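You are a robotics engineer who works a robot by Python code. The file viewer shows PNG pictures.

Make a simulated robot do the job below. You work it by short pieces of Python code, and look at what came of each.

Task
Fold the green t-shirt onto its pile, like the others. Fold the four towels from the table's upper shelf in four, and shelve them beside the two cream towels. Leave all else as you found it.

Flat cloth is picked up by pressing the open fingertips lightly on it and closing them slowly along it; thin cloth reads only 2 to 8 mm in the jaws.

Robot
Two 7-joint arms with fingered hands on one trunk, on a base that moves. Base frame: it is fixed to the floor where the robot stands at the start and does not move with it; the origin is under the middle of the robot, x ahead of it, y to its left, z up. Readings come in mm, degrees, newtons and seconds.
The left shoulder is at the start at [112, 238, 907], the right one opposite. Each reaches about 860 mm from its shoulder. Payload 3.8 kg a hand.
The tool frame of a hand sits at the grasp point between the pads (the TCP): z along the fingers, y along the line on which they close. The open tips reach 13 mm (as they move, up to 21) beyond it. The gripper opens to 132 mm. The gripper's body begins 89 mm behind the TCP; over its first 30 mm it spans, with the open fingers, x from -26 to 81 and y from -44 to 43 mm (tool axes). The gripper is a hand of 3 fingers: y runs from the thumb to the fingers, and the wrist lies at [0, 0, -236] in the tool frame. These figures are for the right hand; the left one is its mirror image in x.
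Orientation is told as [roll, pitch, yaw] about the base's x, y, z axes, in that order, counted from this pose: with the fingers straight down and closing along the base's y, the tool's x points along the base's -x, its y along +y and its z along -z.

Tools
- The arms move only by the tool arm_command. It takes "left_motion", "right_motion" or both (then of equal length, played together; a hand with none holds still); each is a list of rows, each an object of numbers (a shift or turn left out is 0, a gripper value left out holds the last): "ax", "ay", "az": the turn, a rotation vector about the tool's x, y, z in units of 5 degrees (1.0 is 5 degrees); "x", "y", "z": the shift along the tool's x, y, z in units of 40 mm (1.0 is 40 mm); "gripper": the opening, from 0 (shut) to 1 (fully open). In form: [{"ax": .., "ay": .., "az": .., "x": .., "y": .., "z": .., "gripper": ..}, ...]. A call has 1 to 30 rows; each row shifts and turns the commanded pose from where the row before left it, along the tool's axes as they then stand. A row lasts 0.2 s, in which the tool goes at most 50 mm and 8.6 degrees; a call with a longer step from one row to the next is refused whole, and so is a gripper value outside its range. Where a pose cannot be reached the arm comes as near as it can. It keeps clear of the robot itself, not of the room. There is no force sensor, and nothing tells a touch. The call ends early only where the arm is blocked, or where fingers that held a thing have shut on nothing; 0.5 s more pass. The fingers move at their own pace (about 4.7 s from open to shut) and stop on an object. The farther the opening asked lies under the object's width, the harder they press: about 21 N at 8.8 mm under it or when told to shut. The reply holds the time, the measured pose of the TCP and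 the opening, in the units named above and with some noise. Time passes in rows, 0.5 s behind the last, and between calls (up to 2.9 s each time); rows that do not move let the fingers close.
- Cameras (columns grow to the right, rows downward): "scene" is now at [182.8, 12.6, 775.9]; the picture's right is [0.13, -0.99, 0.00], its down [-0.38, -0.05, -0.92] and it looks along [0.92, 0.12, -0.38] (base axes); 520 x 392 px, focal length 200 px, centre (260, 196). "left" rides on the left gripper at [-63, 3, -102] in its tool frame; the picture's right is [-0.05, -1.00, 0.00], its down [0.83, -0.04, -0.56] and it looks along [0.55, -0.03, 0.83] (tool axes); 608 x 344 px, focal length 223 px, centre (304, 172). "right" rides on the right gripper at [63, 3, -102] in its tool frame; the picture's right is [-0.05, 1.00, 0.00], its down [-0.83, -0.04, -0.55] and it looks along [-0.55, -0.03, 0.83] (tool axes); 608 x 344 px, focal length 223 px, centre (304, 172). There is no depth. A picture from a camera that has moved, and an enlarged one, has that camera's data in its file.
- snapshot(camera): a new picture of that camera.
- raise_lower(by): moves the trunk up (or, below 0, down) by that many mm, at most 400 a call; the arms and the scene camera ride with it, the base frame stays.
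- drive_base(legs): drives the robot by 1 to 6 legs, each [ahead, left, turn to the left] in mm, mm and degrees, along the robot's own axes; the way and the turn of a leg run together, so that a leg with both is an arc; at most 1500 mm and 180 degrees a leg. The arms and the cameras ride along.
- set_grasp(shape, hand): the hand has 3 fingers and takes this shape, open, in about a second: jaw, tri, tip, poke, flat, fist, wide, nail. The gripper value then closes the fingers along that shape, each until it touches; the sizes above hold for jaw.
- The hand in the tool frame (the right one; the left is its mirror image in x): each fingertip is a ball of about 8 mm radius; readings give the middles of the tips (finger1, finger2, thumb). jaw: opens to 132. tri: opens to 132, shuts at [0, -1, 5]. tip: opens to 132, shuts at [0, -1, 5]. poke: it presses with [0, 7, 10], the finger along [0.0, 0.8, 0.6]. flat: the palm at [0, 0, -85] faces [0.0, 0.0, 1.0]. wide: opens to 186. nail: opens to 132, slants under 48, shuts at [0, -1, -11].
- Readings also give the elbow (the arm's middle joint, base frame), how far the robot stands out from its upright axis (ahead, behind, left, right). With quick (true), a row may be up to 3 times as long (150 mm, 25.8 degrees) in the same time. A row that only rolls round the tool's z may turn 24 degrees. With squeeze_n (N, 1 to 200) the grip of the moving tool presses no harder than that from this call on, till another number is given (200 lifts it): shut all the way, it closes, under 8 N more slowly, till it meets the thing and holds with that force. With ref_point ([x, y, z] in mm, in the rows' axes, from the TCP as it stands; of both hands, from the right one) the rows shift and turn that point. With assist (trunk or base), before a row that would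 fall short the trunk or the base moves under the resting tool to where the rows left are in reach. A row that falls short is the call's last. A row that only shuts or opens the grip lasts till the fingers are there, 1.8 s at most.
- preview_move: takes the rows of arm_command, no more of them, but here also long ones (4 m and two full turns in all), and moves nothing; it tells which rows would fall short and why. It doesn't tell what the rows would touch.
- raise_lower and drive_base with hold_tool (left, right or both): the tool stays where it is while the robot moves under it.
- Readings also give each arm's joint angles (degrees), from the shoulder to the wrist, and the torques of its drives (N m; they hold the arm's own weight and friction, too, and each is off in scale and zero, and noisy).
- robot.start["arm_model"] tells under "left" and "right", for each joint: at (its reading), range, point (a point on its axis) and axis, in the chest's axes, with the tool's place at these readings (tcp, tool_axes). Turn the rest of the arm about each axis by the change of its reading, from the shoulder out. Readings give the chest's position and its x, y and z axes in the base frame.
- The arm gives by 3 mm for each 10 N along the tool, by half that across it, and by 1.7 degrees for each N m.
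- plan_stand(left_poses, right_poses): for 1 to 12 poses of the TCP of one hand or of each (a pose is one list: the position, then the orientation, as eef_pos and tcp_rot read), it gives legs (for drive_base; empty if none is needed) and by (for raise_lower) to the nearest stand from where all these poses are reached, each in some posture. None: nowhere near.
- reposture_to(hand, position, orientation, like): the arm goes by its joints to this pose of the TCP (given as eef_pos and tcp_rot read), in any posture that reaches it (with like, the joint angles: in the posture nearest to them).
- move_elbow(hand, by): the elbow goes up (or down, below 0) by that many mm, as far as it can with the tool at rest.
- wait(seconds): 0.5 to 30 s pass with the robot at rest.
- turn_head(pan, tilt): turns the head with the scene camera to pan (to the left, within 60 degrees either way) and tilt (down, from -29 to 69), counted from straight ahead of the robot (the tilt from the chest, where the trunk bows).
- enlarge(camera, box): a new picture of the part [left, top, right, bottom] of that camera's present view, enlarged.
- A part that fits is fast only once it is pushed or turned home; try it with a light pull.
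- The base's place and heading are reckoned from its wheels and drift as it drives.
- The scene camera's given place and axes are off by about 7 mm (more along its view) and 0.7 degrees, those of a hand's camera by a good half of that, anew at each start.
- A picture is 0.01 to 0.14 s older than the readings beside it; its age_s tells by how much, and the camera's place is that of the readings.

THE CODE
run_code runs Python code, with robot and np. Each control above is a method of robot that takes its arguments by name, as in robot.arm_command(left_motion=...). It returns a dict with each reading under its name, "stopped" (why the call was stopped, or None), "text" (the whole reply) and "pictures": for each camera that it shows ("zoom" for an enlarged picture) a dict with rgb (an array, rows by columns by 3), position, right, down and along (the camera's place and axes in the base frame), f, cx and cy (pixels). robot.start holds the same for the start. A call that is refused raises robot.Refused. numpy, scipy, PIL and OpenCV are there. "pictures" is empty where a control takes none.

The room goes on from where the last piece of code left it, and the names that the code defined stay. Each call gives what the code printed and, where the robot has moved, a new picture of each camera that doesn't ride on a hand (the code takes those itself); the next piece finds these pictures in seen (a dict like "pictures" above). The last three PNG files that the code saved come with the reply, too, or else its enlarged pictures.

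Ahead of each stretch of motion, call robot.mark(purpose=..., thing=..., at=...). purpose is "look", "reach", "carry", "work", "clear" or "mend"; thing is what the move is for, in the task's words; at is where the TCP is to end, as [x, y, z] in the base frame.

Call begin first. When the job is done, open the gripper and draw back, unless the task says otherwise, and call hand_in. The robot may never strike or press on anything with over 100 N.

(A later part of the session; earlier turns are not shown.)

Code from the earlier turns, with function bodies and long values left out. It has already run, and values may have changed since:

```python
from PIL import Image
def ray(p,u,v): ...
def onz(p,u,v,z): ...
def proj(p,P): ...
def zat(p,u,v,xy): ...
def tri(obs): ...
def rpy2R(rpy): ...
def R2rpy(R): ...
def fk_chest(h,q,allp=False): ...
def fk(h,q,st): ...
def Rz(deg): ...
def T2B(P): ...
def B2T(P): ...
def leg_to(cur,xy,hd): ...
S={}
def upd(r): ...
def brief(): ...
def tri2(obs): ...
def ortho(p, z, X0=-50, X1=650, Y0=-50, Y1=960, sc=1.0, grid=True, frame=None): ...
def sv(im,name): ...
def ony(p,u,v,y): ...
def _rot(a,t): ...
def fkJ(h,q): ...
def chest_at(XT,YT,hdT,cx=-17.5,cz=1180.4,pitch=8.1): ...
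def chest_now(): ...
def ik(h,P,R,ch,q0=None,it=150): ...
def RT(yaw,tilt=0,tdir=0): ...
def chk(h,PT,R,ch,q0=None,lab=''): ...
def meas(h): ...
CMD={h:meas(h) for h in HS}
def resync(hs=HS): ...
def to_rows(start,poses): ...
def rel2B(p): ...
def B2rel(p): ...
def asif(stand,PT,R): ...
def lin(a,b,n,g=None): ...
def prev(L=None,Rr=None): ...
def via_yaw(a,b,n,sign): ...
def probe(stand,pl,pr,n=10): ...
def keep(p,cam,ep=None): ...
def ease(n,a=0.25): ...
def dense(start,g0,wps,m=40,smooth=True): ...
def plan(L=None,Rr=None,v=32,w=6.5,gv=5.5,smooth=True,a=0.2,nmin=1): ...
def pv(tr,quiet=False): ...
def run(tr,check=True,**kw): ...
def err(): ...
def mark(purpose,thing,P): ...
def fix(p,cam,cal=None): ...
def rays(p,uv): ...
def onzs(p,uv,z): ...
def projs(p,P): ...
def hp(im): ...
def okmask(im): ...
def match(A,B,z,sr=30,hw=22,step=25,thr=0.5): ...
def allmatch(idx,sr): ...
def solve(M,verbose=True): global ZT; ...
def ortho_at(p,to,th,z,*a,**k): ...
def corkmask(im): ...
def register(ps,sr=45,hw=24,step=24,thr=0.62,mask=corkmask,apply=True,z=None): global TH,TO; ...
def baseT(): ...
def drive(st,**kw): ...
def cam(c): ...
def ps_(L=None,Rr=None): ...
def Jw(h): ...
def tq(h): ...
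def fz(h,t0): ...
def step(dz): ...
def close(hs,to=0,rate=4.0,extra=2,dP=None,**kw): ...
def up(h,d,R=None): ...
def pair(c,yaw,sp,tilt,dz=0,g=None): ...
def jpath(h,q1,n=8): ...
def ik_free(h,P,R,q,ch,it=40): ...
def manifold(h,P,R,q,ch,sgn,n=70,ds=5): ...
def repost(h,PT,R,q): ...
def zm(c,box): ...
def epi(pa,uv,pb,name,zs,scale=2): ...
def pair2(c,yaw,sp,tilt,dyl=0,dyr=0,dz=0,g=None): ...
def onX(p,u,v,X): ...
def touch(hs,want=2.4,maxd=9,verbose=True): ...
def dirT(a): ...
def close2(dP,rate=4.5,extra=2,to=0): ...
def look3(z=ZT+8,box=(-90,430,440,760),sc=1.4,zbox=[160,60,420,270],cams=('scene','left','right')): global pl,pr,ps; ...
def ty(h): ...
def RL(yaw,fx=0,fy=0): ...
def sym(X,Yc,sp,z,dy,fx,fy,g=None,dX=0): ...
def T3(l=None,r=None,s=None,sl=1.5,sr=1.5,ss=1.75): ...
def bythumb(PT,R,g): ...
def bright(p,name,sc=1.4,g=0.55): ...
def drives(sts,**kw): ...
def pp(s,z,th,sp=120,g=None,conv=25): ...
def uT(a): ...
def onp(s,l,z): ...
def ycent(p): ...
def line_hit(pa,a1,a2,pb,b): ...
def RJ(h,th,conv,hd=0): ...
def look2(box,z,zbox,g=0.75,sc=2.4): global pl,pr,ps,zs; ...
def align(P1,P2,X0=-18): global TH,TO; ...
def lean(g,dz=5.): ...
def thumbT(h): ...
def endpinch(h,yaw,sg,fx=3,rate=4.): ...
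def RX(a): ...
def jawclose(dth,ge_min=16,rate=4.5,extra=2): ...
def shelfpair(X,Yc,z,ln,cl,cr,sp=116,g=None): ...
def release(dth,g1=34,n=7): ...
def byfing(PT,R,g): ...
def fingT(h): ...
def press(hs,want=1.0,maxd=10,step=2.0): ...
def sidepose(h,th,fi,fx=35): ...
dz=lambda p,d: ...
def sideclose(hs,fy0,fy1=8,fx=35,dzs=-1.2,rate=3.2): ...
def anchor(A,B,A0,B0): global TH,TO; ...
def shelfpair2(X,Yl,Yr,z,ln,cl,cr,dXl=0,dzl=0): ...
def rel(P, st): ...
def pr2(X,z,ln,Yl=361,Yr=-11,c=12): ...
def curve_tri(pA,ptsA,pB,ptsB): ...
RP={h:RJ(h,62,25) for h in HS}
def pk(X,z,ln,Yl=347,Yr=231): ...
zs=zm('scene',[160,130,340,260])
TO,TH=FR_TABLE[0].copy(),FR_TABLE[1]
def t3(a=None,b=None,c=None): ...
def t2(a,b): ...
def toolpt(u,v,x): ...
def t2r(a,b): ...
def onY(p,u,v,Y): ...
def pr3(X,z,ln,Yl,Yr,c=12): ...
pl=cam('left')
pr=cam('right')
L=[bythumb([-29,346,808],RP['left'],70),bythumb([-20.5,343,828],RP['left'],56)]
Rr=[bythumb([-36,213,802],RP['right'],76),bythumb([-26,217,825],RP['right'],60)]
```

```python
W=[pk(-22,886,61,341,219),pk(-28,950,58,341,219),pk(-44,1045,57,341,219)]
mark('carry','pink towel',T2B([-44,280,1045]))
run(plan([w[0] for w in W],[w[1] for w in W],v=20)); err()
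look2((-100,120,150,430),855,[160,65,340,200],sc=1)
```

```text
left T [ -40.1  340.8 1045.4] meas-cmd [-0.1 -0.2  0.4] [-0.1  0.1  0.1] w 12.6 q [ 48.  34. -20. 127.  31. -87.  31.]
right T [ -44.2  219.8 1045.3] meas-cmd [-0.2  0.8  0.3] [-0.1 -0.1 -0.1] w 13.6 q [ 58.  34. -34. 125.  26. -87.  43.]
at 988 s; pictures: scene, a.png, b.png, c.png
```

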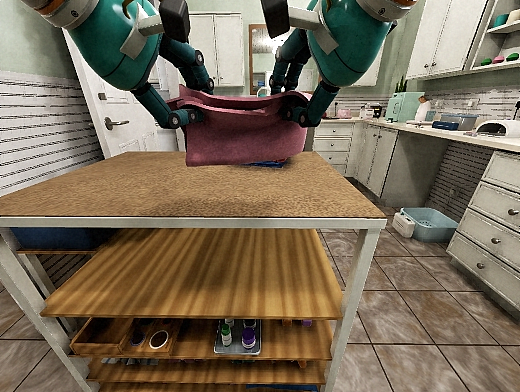

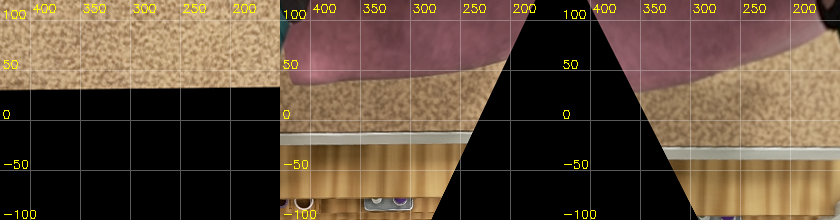

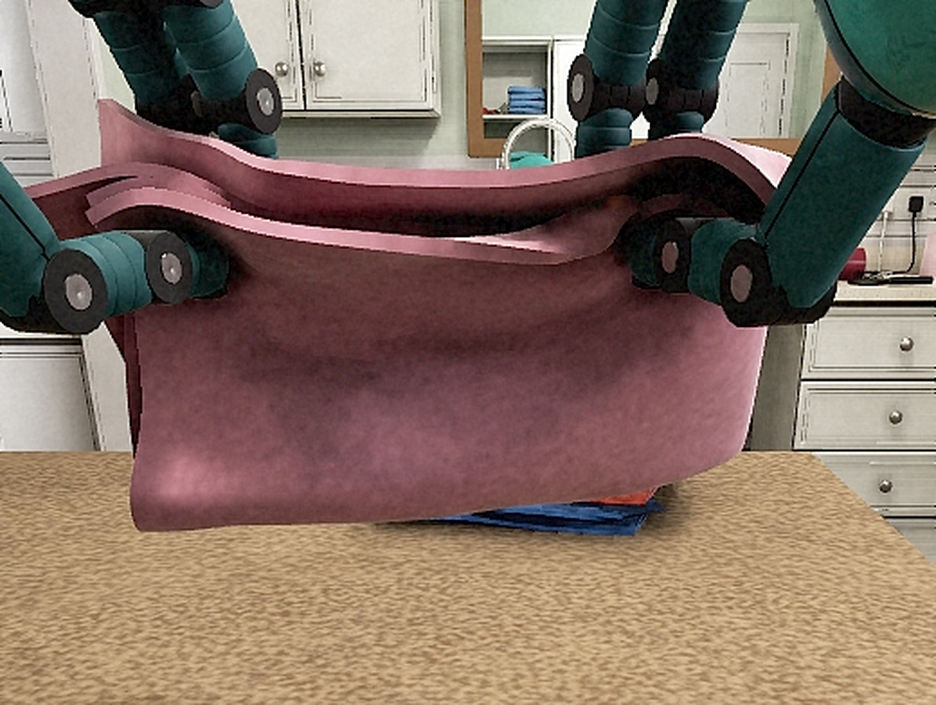

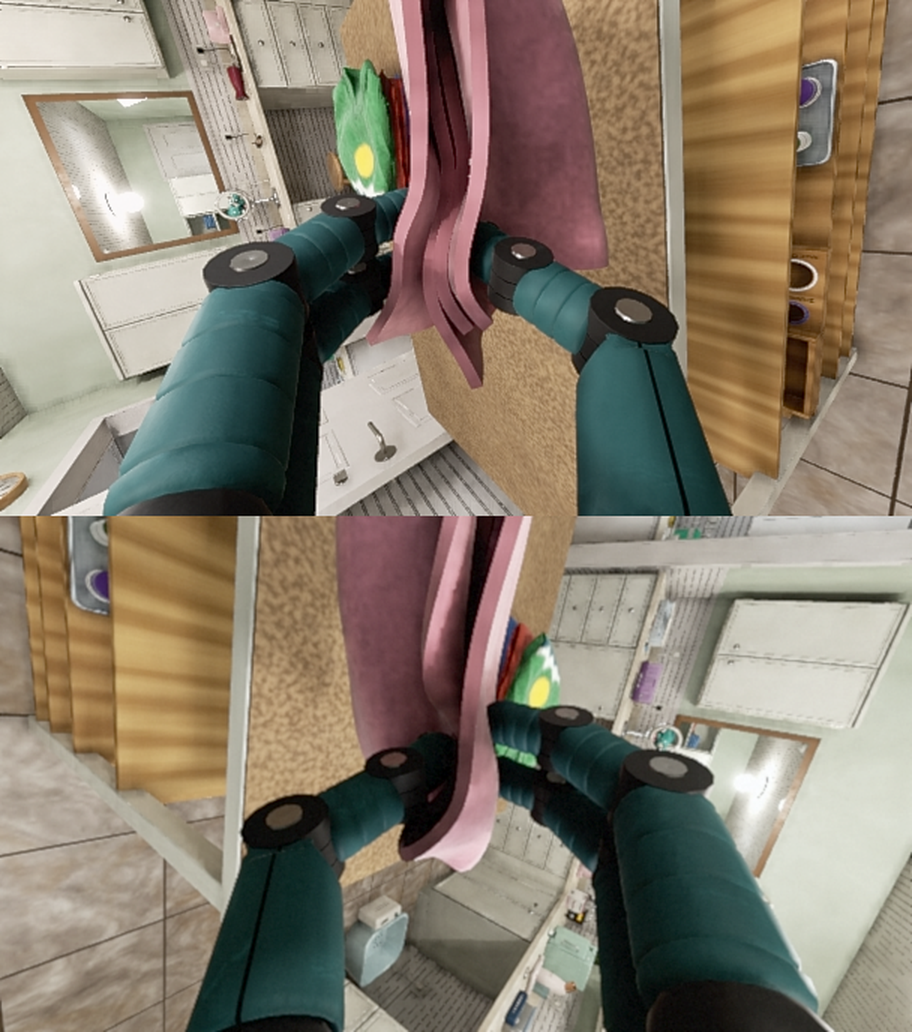

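```python
FR_TABLE=(TO.copy(),TH)
mark('carry','pink towel',T2B([-1340,520,1045]))
drives([(-720,400,80),(-810,560,180)]); err()
ps=cam('scene'); zs=zm('scene',[170,80,350,216]); bright(zs,'b.png',1.9,0.7)
za=zm('scene',[75,175,135,220]); zb=zm('scene',[285,175,345,220])
sv(np.hstack([((np.asarray(z['rgb'])/255.)**0.7*255).astype('uint8') for z in (za,zb)]),'a.png')
```

```text
base [-815.99  559.79  180.14] None
left T [-1340.5   467.4  1044.8] meas-cmd [0. 0. 0.] [0. 0. 0.] w 9.5 q [ 48.  34. -20. 127.  31. -87.  31.]
right T [-1336.5   587.8  1045.4] meas-cmd [0. 0. 0.] [0. 0. 0.] w 12.9 q [ 58.  33. -34. 125.  26. -87.  43.]
at 996 s; pictures: scene, b.png, a.png
```

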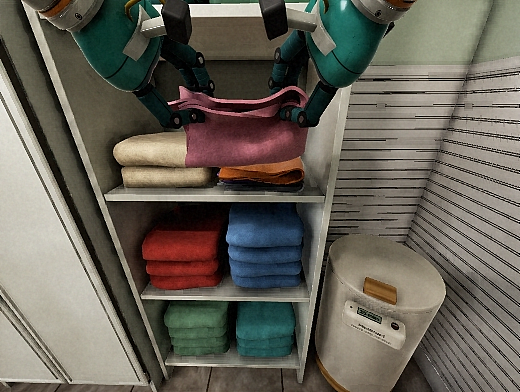

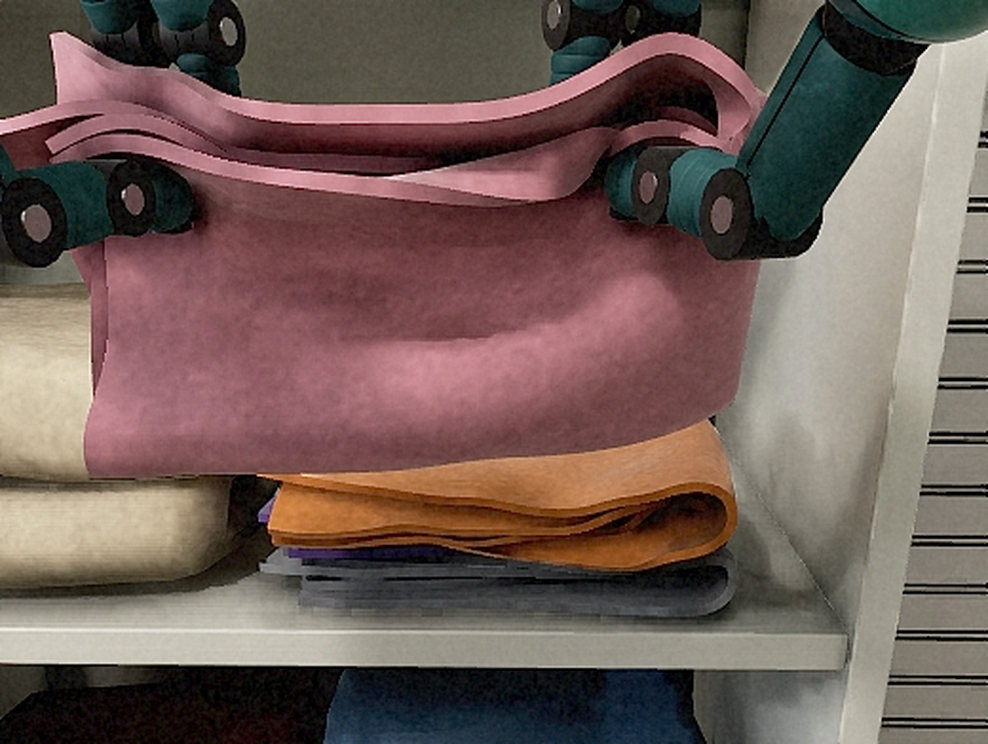

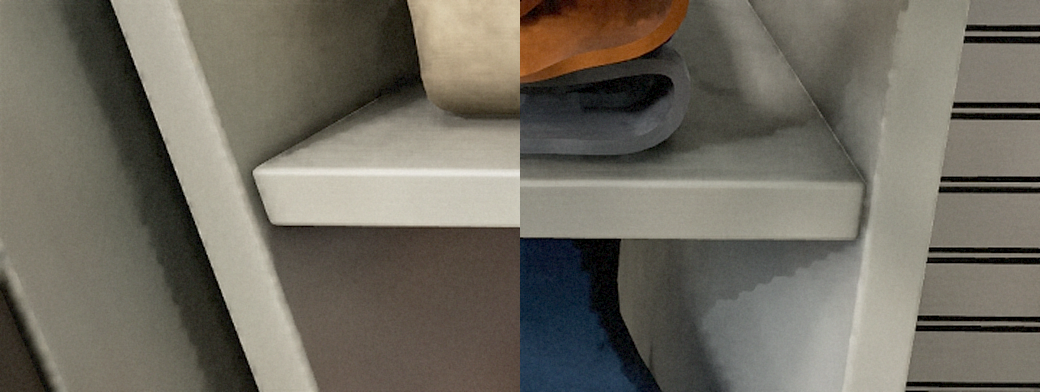

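```python
A=B2T(onz(za,252,171,848)); Bq=B2T(onz(zb,864-520,181,848)); print(A,Bq)
anchor(A,Bq,(-1452,157),(-1464,686)); err()
for nm,(u,v),X in [('orange top left',(258,476),-1490),('orange spine',(737,515),-1462),('orange top spine',(700,483),-1462),('orange top mid',(520,510),-1470),('orange far spine',(710,420),-1575),('orange low',(630,570),-1458)]:
    print(nm,np.round(onX(zs,u/1.9,v/1.9,X)))
Xh=B2T(S['left_eef_pos'])[0]
print('held: bottom left',np.round(onX(zs,88/1.9,476/1.9,Xh-5)),'spine',np.round(onX(zs,757/1.9,270/1.9,Xh-5)),'bottom right',np.round(onX(zs,715/1.9,418/1.9,Xh-10)),'2nd corner',np.round(onX(ps,166,101,Xh+5)))
```

```text
[-1454.7    175.55   848.  ] [-1455.37   709.05   848.  ]
turned -1.23 base [-821.62  552.65  181.37]
left T [-1344.1   449.   1044.8] meas-cmd [0. 0. 0.] [0. 0. 0.] w 9.5 q [ 48.  34. -20. 127.  31. -87.  31.]
right T [-1342.6   569.5  1045.4] meas-cmd [0. 0. 0.] [0. 0. 0.] w 12.9 q [ 58.  33. -34. 125.  26. -87.  43.]
orange top left [-1490.   426.   909.]
orange spine [-1462.   634.   903.]
orange top spine [-1462.   617.   917.]
orange top mid [-1470.   543.   901.]
orange far spine [-1575.   639.   916.]
orange low [-1458.   590.   879.]
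held: bottom left [-1349.   408.   951.] spine [-1349.   610.  1013.] bottom right [-1354.   602.   970.] 2nd corner [-1339.   398.  1052.]
at 996 s; pictures: none, as the robot has not moved
```

```python
mark('carry','pink towel',T2B([-1588,532,1035]))
drive((-985,565,180.3)); err()
W=[shelfpair2(-1552,471,592,1041,61,22,16,2),shelfpair2(-1588,471,592,1032,63,22,11,6)]
run(plan([w[0] for w in W],[w[1] for w in W],v=16)); err()
ps=cam('scene'); pl=cam('left'); pr=cam('right'); zs=zm('scene',[150,80,350,250]); bright(zs,'b.png',1.9,0.65)
im=Image.fromarray(((np.vstack([pl['rgb'],pr['rgb']])/255.)**0.7*255).astype('uint8')); im.resize((im.width*3//2,im.height*3//2),Image.LANCZOS).save('c.png')
```

```text
base [-979.31  565.08  180.57] None head pan, tilt: [0.1, 24.9]
left T [-1508.    472.2  1044. ] meas-cmd [0. 0. 0.] [0. 0. 0.] w 9.5 q [ 48.  34. -20. 127.  31. -87.  31.]
right T [-1504.5   592.1  1044.4] meas-cmd [0. 0. 0.] [0. 0. 0.] w 12.6 q [ 58.  33. -34. 125.  26. -87.  43.]
left T [-1582.    472.5  1032.4] meas-cmd [0.  1.5 0.4] [-0.1 -0.1 -0.3] w 9.5 q [ 49.  31. -22. 114.  24. -72.  27.]
right T [-1586.9   590.8  1032.5] meas-cmd [ 1.1 -1.2  0.5] [0.1 0.1 0.4] w 11.9 q [ 60.  26. -38. 109.   8. -82.  50.]
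at 1000 s; pictures: scene, b.png, c.png
```

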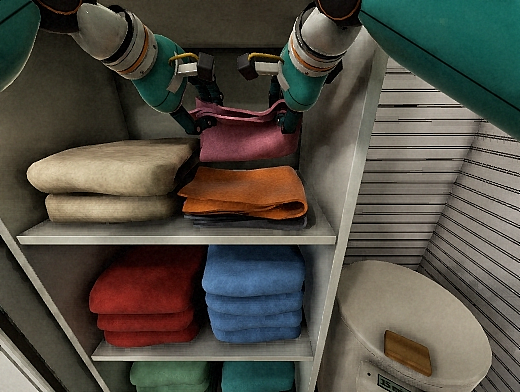

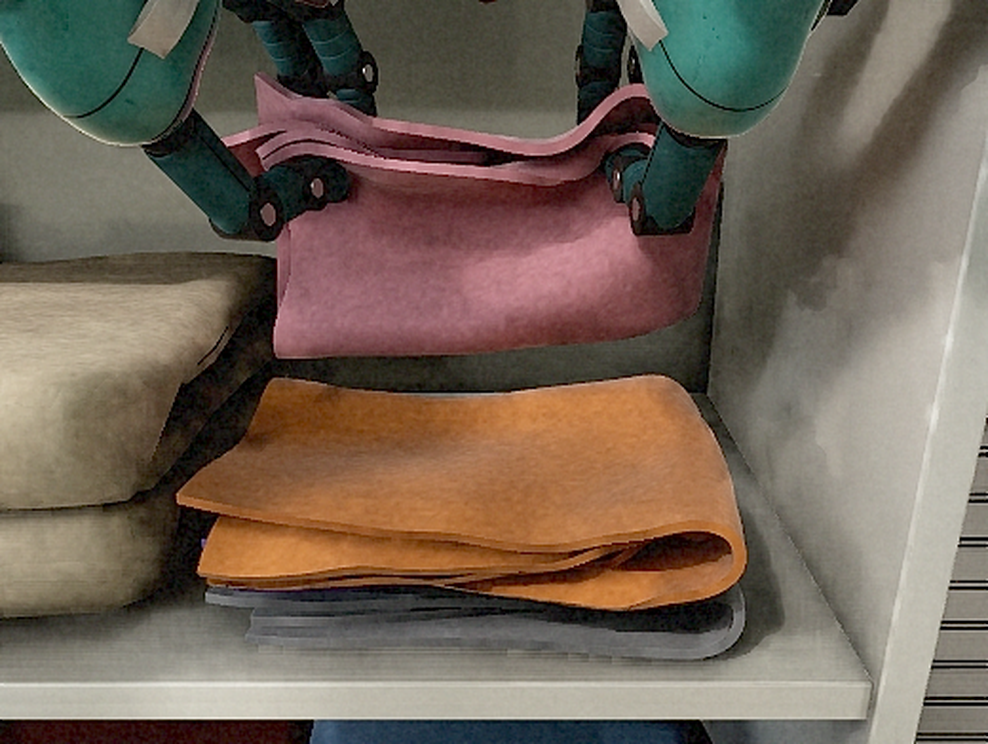

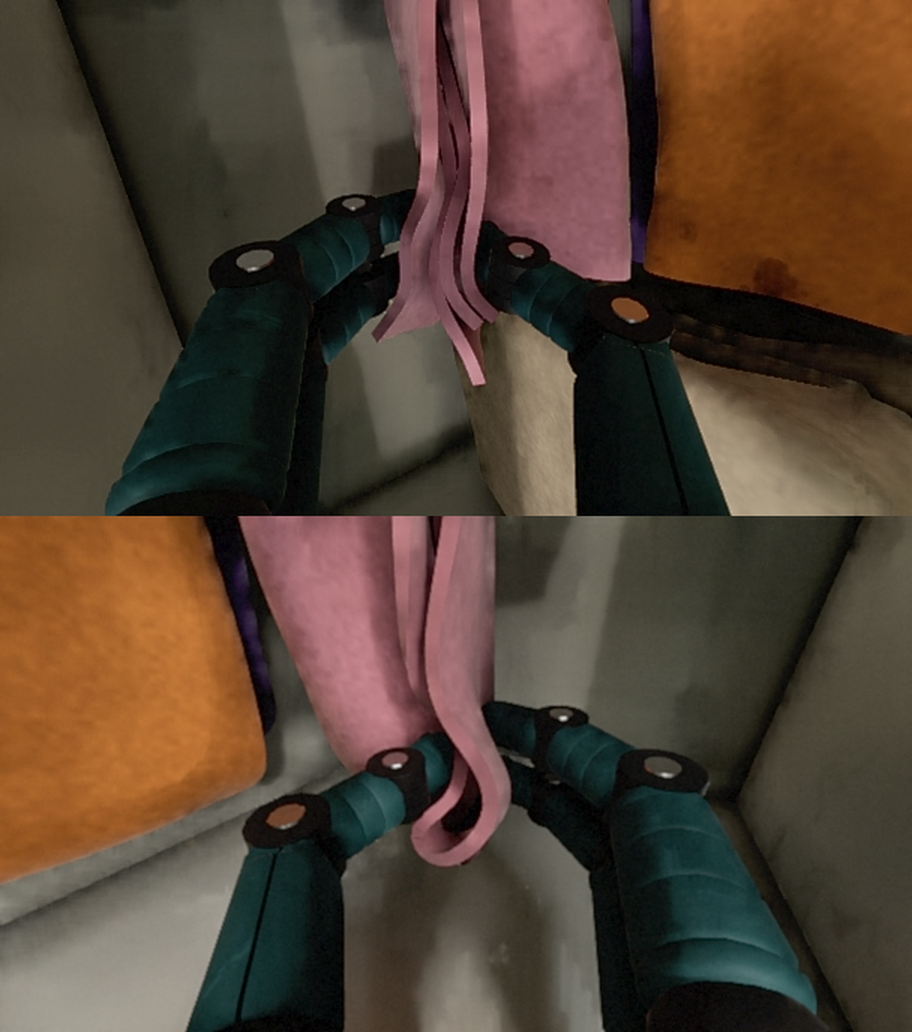

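```python
print('pink BL',tri2([(zs,277/1.9,357/1.9),(pl,630/1.5,280/1.5)]))
print('orange far left',tri2([(zs,272/1.9,378/1.9),(pl,645/1.5,272/1.5)]))
print('orange far right',tri2([(zs,672/1.9,379/1.9),(pr,266/1.5,(772-516)/1.5)]))
print('pink spine',np.round(onX(zs,722/1.9,200/1.9,-1598)), np.round(onX(zs,695/1.9,315/1.9,-1598)))
print('orange near',np.round(onX(zs,176/1.9,497/1.9,-1485)),np.round(onX(zs,747/1.9,560/1.9,-1462)),np.round(onX(zs,700/1.9,520/1.9,-1465)))
print('board',np.round(B2T(onz(zs,870/1.9,685/1.9,848))))
```

```text
pink BL (array([-1583.55,   434.84,   941.27]), [array([-0.3, -0.1]), array([-0. , -0.4])])
orange far left (array([-1582.81,   434.01,   930.98]), [array([2.5, 0.4]), array([0.2, 2.9])])
orange far right (array([-1569.47,   615.6 ,   934.71]), [array([-3.1,  1.3]), array([1.7, 3.7])])
pink spine [-1598.   639.  1010.] [-1598.   631.   959.]
orange near [-1485.   421.   913.] [-1462.   634.   900.] [-1465.   616.   915.]
board [-1460.   686.   848.]
at 1000 s; pictures: none, as the robot has not moved
```

```python
W=[shelfpair2(-1580,470,590,1008,62,22,11,6),shelfpair2(-1554,470,590,971,57,22,14,7),shelfpair2(-1509,470,590,942,50,22,20,7)]
mark('carry','pink towel',T2B([-1506,530,942]))
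run(plan([w[0] for w in W],[w[1] for w in W],v=12)); err()
ps=cam('scene'); pl=cam('left'); pr=cam('right'); zs=zm('scene',[150,110,350,260]); bright(zs,'b.png',1.9,0.65)
im=Image.fromarray(((np.vstack([pl['rgb'],pr['rgb']])/255.)**0.7*255).astype('uint8')); im.resize((im.width*3//2,im.height*3//2),Image.LANCZOS).save('c.png')
```

```text
left T [-1501.8   470.9   942.4] meas-cmd [0.2 0.9 0.4] [-0.1  0.3 -0.2] w 9.5 q [ 40.  31. -26. 123.  23. -82.  30.]
right T [-1508.9   588.9   942.3] meas-cmd [ 0.1 -1.1  0.3] [-0.   0.4 -0.1] w 11.6 q [ 52.  29. -41. 118.  17. -84.  46.]
at 1003 s; pictures: scene, b.png, c.png
```

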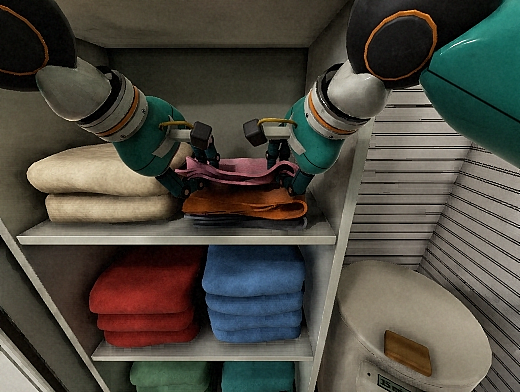

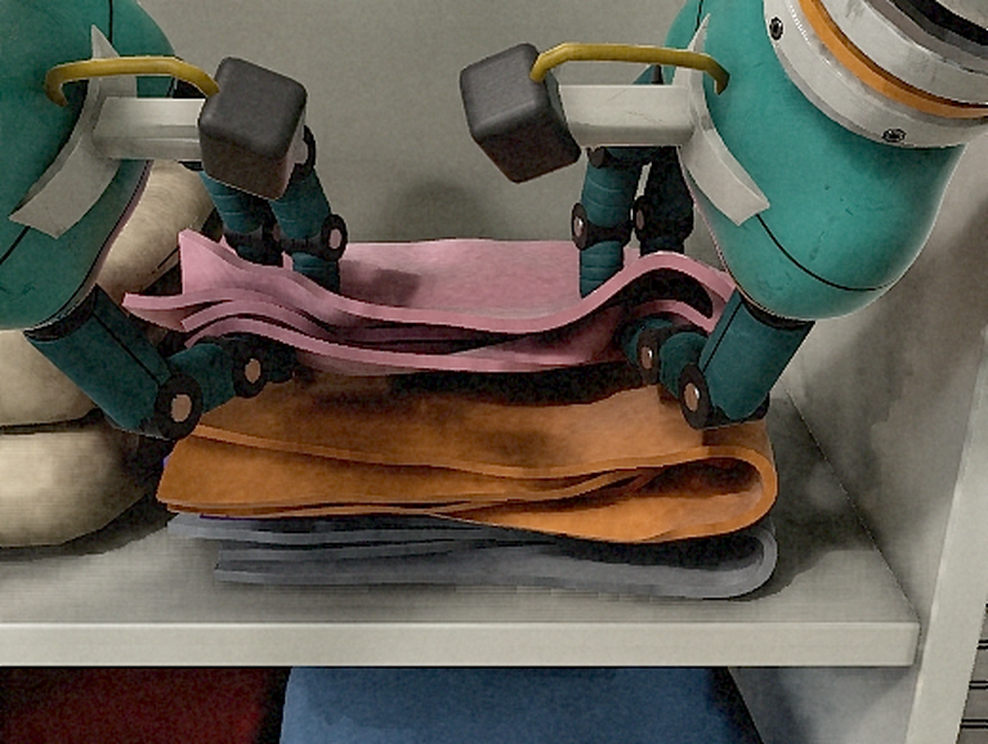

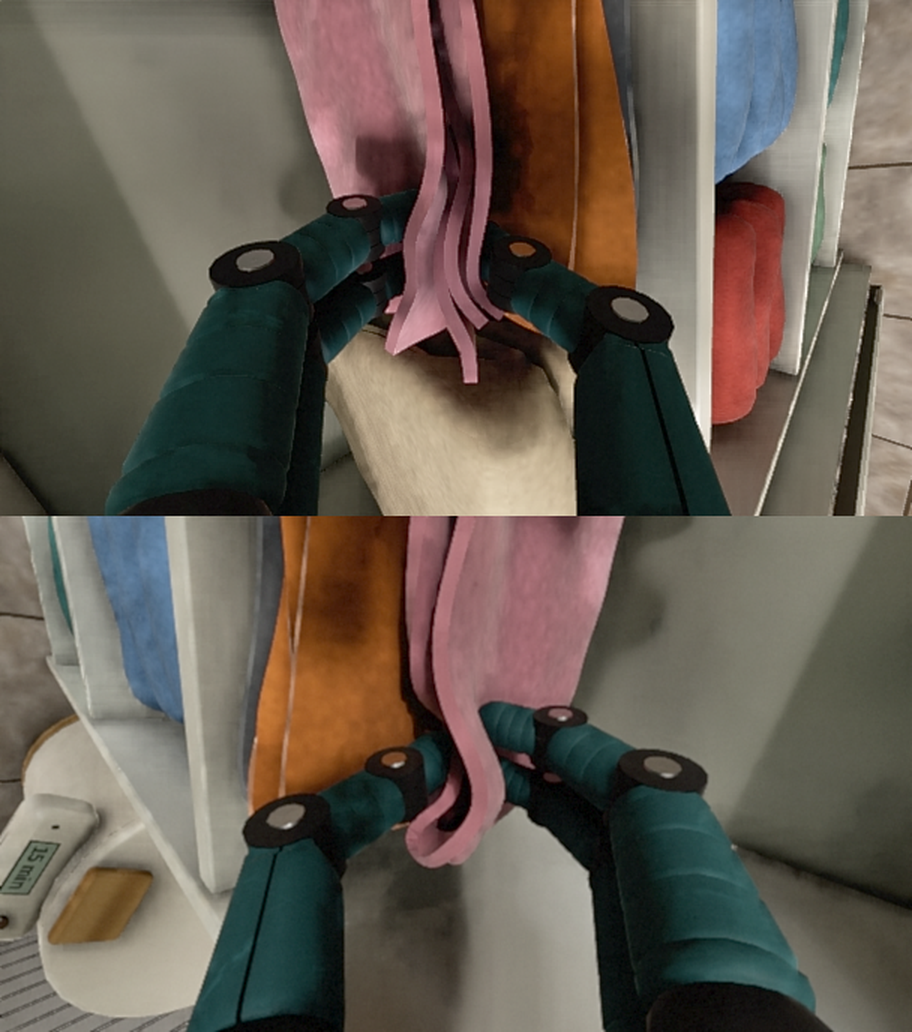

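```python
mark('clear','pink towel',T2B([-1415,525,955]))
release({'left':[6,0,-2],'right':[6,0,-1]})
tl=thumbT('left'); tr_=thumbT('right'); print(tl,tr_)
Rl=CMD['left'][1]; Rq=CMD['right'][1]
L=[bythumb(tl+[18,-2,0],Rl,40),bythumb(tl+[42,-6,0],Rl,44),bythumb(tl+[84,-24,4],Rl,44)]
Rr=[bythumb(tr_+[18,2,0],Rq,42),bythumb(tr_+[42,5,0],Rq,46),bythumb(tr_+[88,12,4],Rq,46)]
tr=plan(L,Rr,v=15)
if pv(tr): run(tr); err()
ps=cam('scene'); pl=cam('left'); pr=cam('right'); zs=zm('scene',[160,120,340,255]); bright(zs,'b.png',1.9,0.65)
im=Image.fromarray(((np.vstack([pl['rgb'],pr['rgb']])/255.)**0.7*255).astype('uint8')); im.resize((im.width*3//2,im.height*3//2),Image.LANCZOS).save('c.png')
```

```text
[-1490.65   467.84   926.9 ] [-1496.94   592.21   927.09]
preview 7 rows ok
left T [-1421.3   449.6   957.6] meas-cmd [ 1.  -0.6  0.4] [-0.1  0.2 -0.1] w 42.8 q [ 33.  35. -24. 140.  23. -91.  34.]
right T [-1424.5   598.5   958.9] meas-cmd [0.9 0.3 0.7] [-0.1  0.3 -0.2] w 44.2 q [ 48.  30. -43. 135.  14. -97.  52.]
at 1007 s; pictures: scene, b.png, c.png
```

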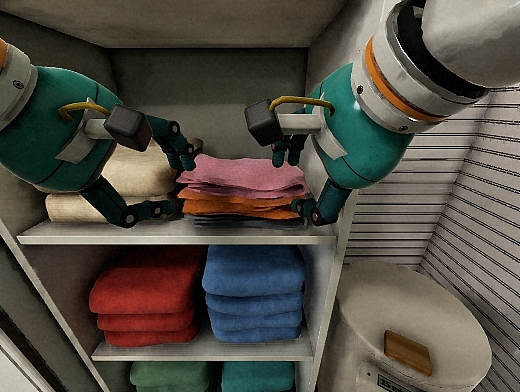

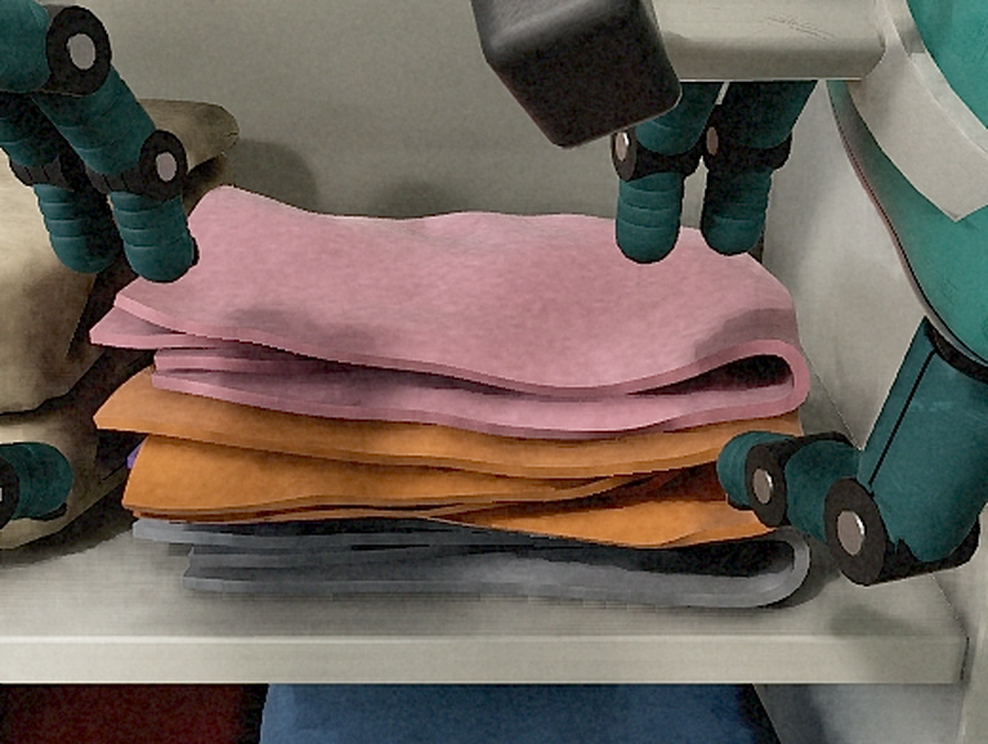

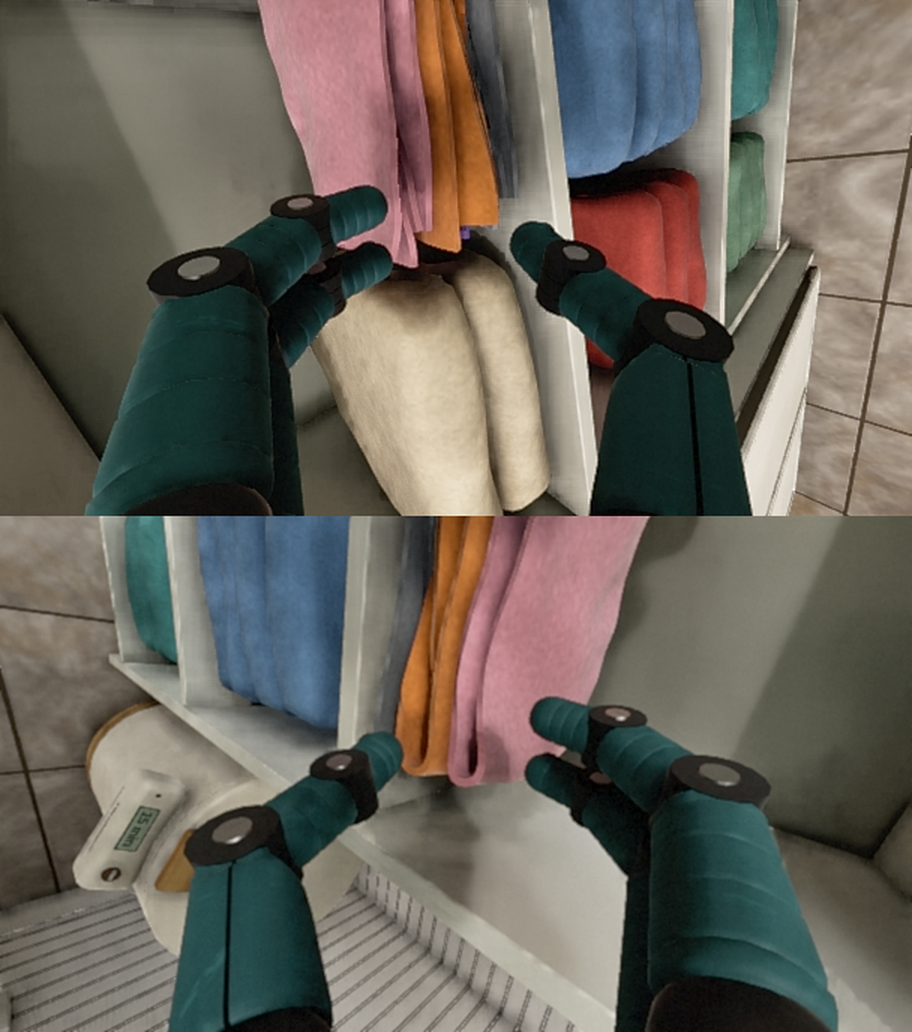

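```python
mark('clear','towels',T2B([-1240,525,958]))
r=upd(robot.drive_base(legs=[[-185,0,0]])); resync(); print(baseT(),r['stopped']); err()
ps=cam('scene'); zs=zm('scene',[170,125,320,238]); bright(zs,'b.png',1.9,0.65)
zl=zm('left',[150,0,400,200]); zr=zm('right',[200,0,450,200])
sv(np.vstack([((np.asarray(z['rgb'])/255.)**0.7*255).astype('uint8') for z in (zl,zr)]),'c.png')
```

```text
[-795.66  566.42  180.37] None
left T [-1237.7   450.6   957.6] meas-cmd [0. 0. 0.] [0. 0. 0.] w 42.8 q [ 33.  35. -24. 140.  23. -91.  34.]
right T [-1241.3   599.1   959.6] meas-cmd [0. 0. 0.] [0. 0. 0.] w 44.2 q [ 48.  30. -43. 135.  14. -97.  52.]
at 1009 s; pictures: scene, b.png, c.png
```

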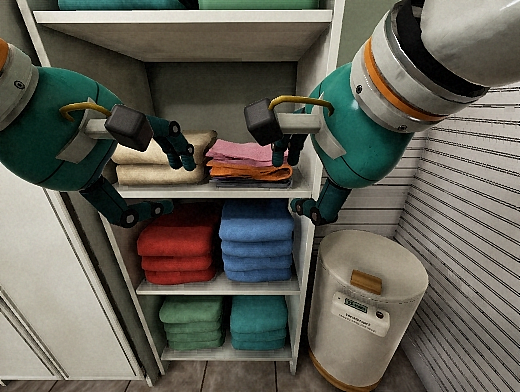

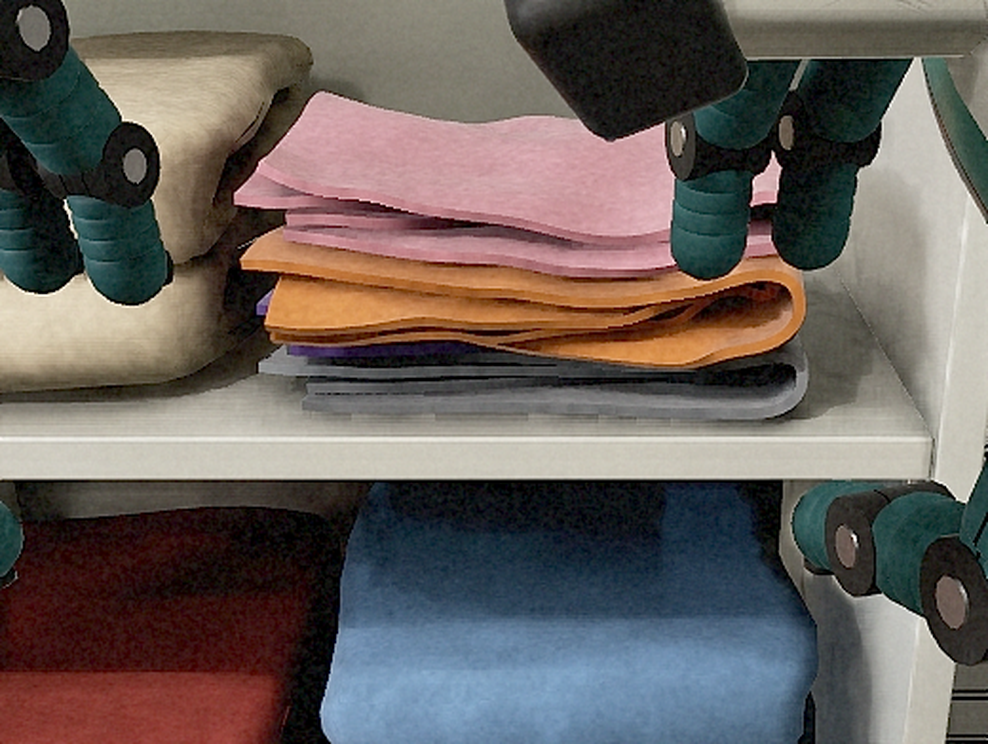

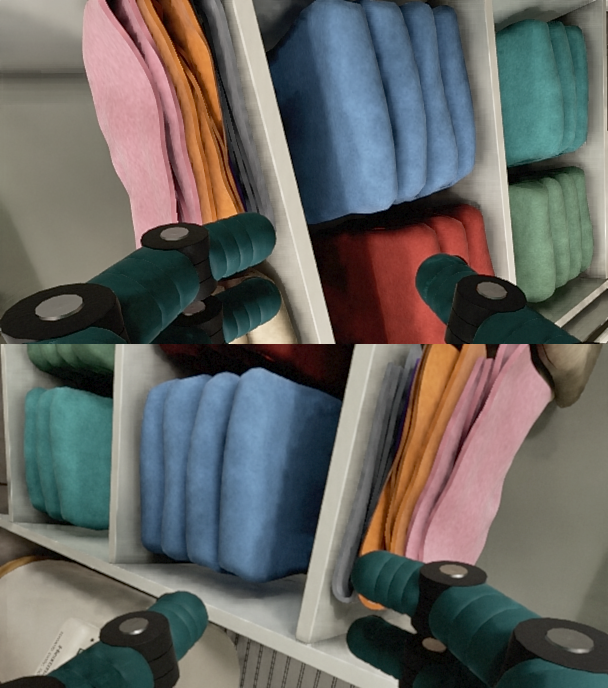

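Request:
hand_in()

```text
Handed in.
```

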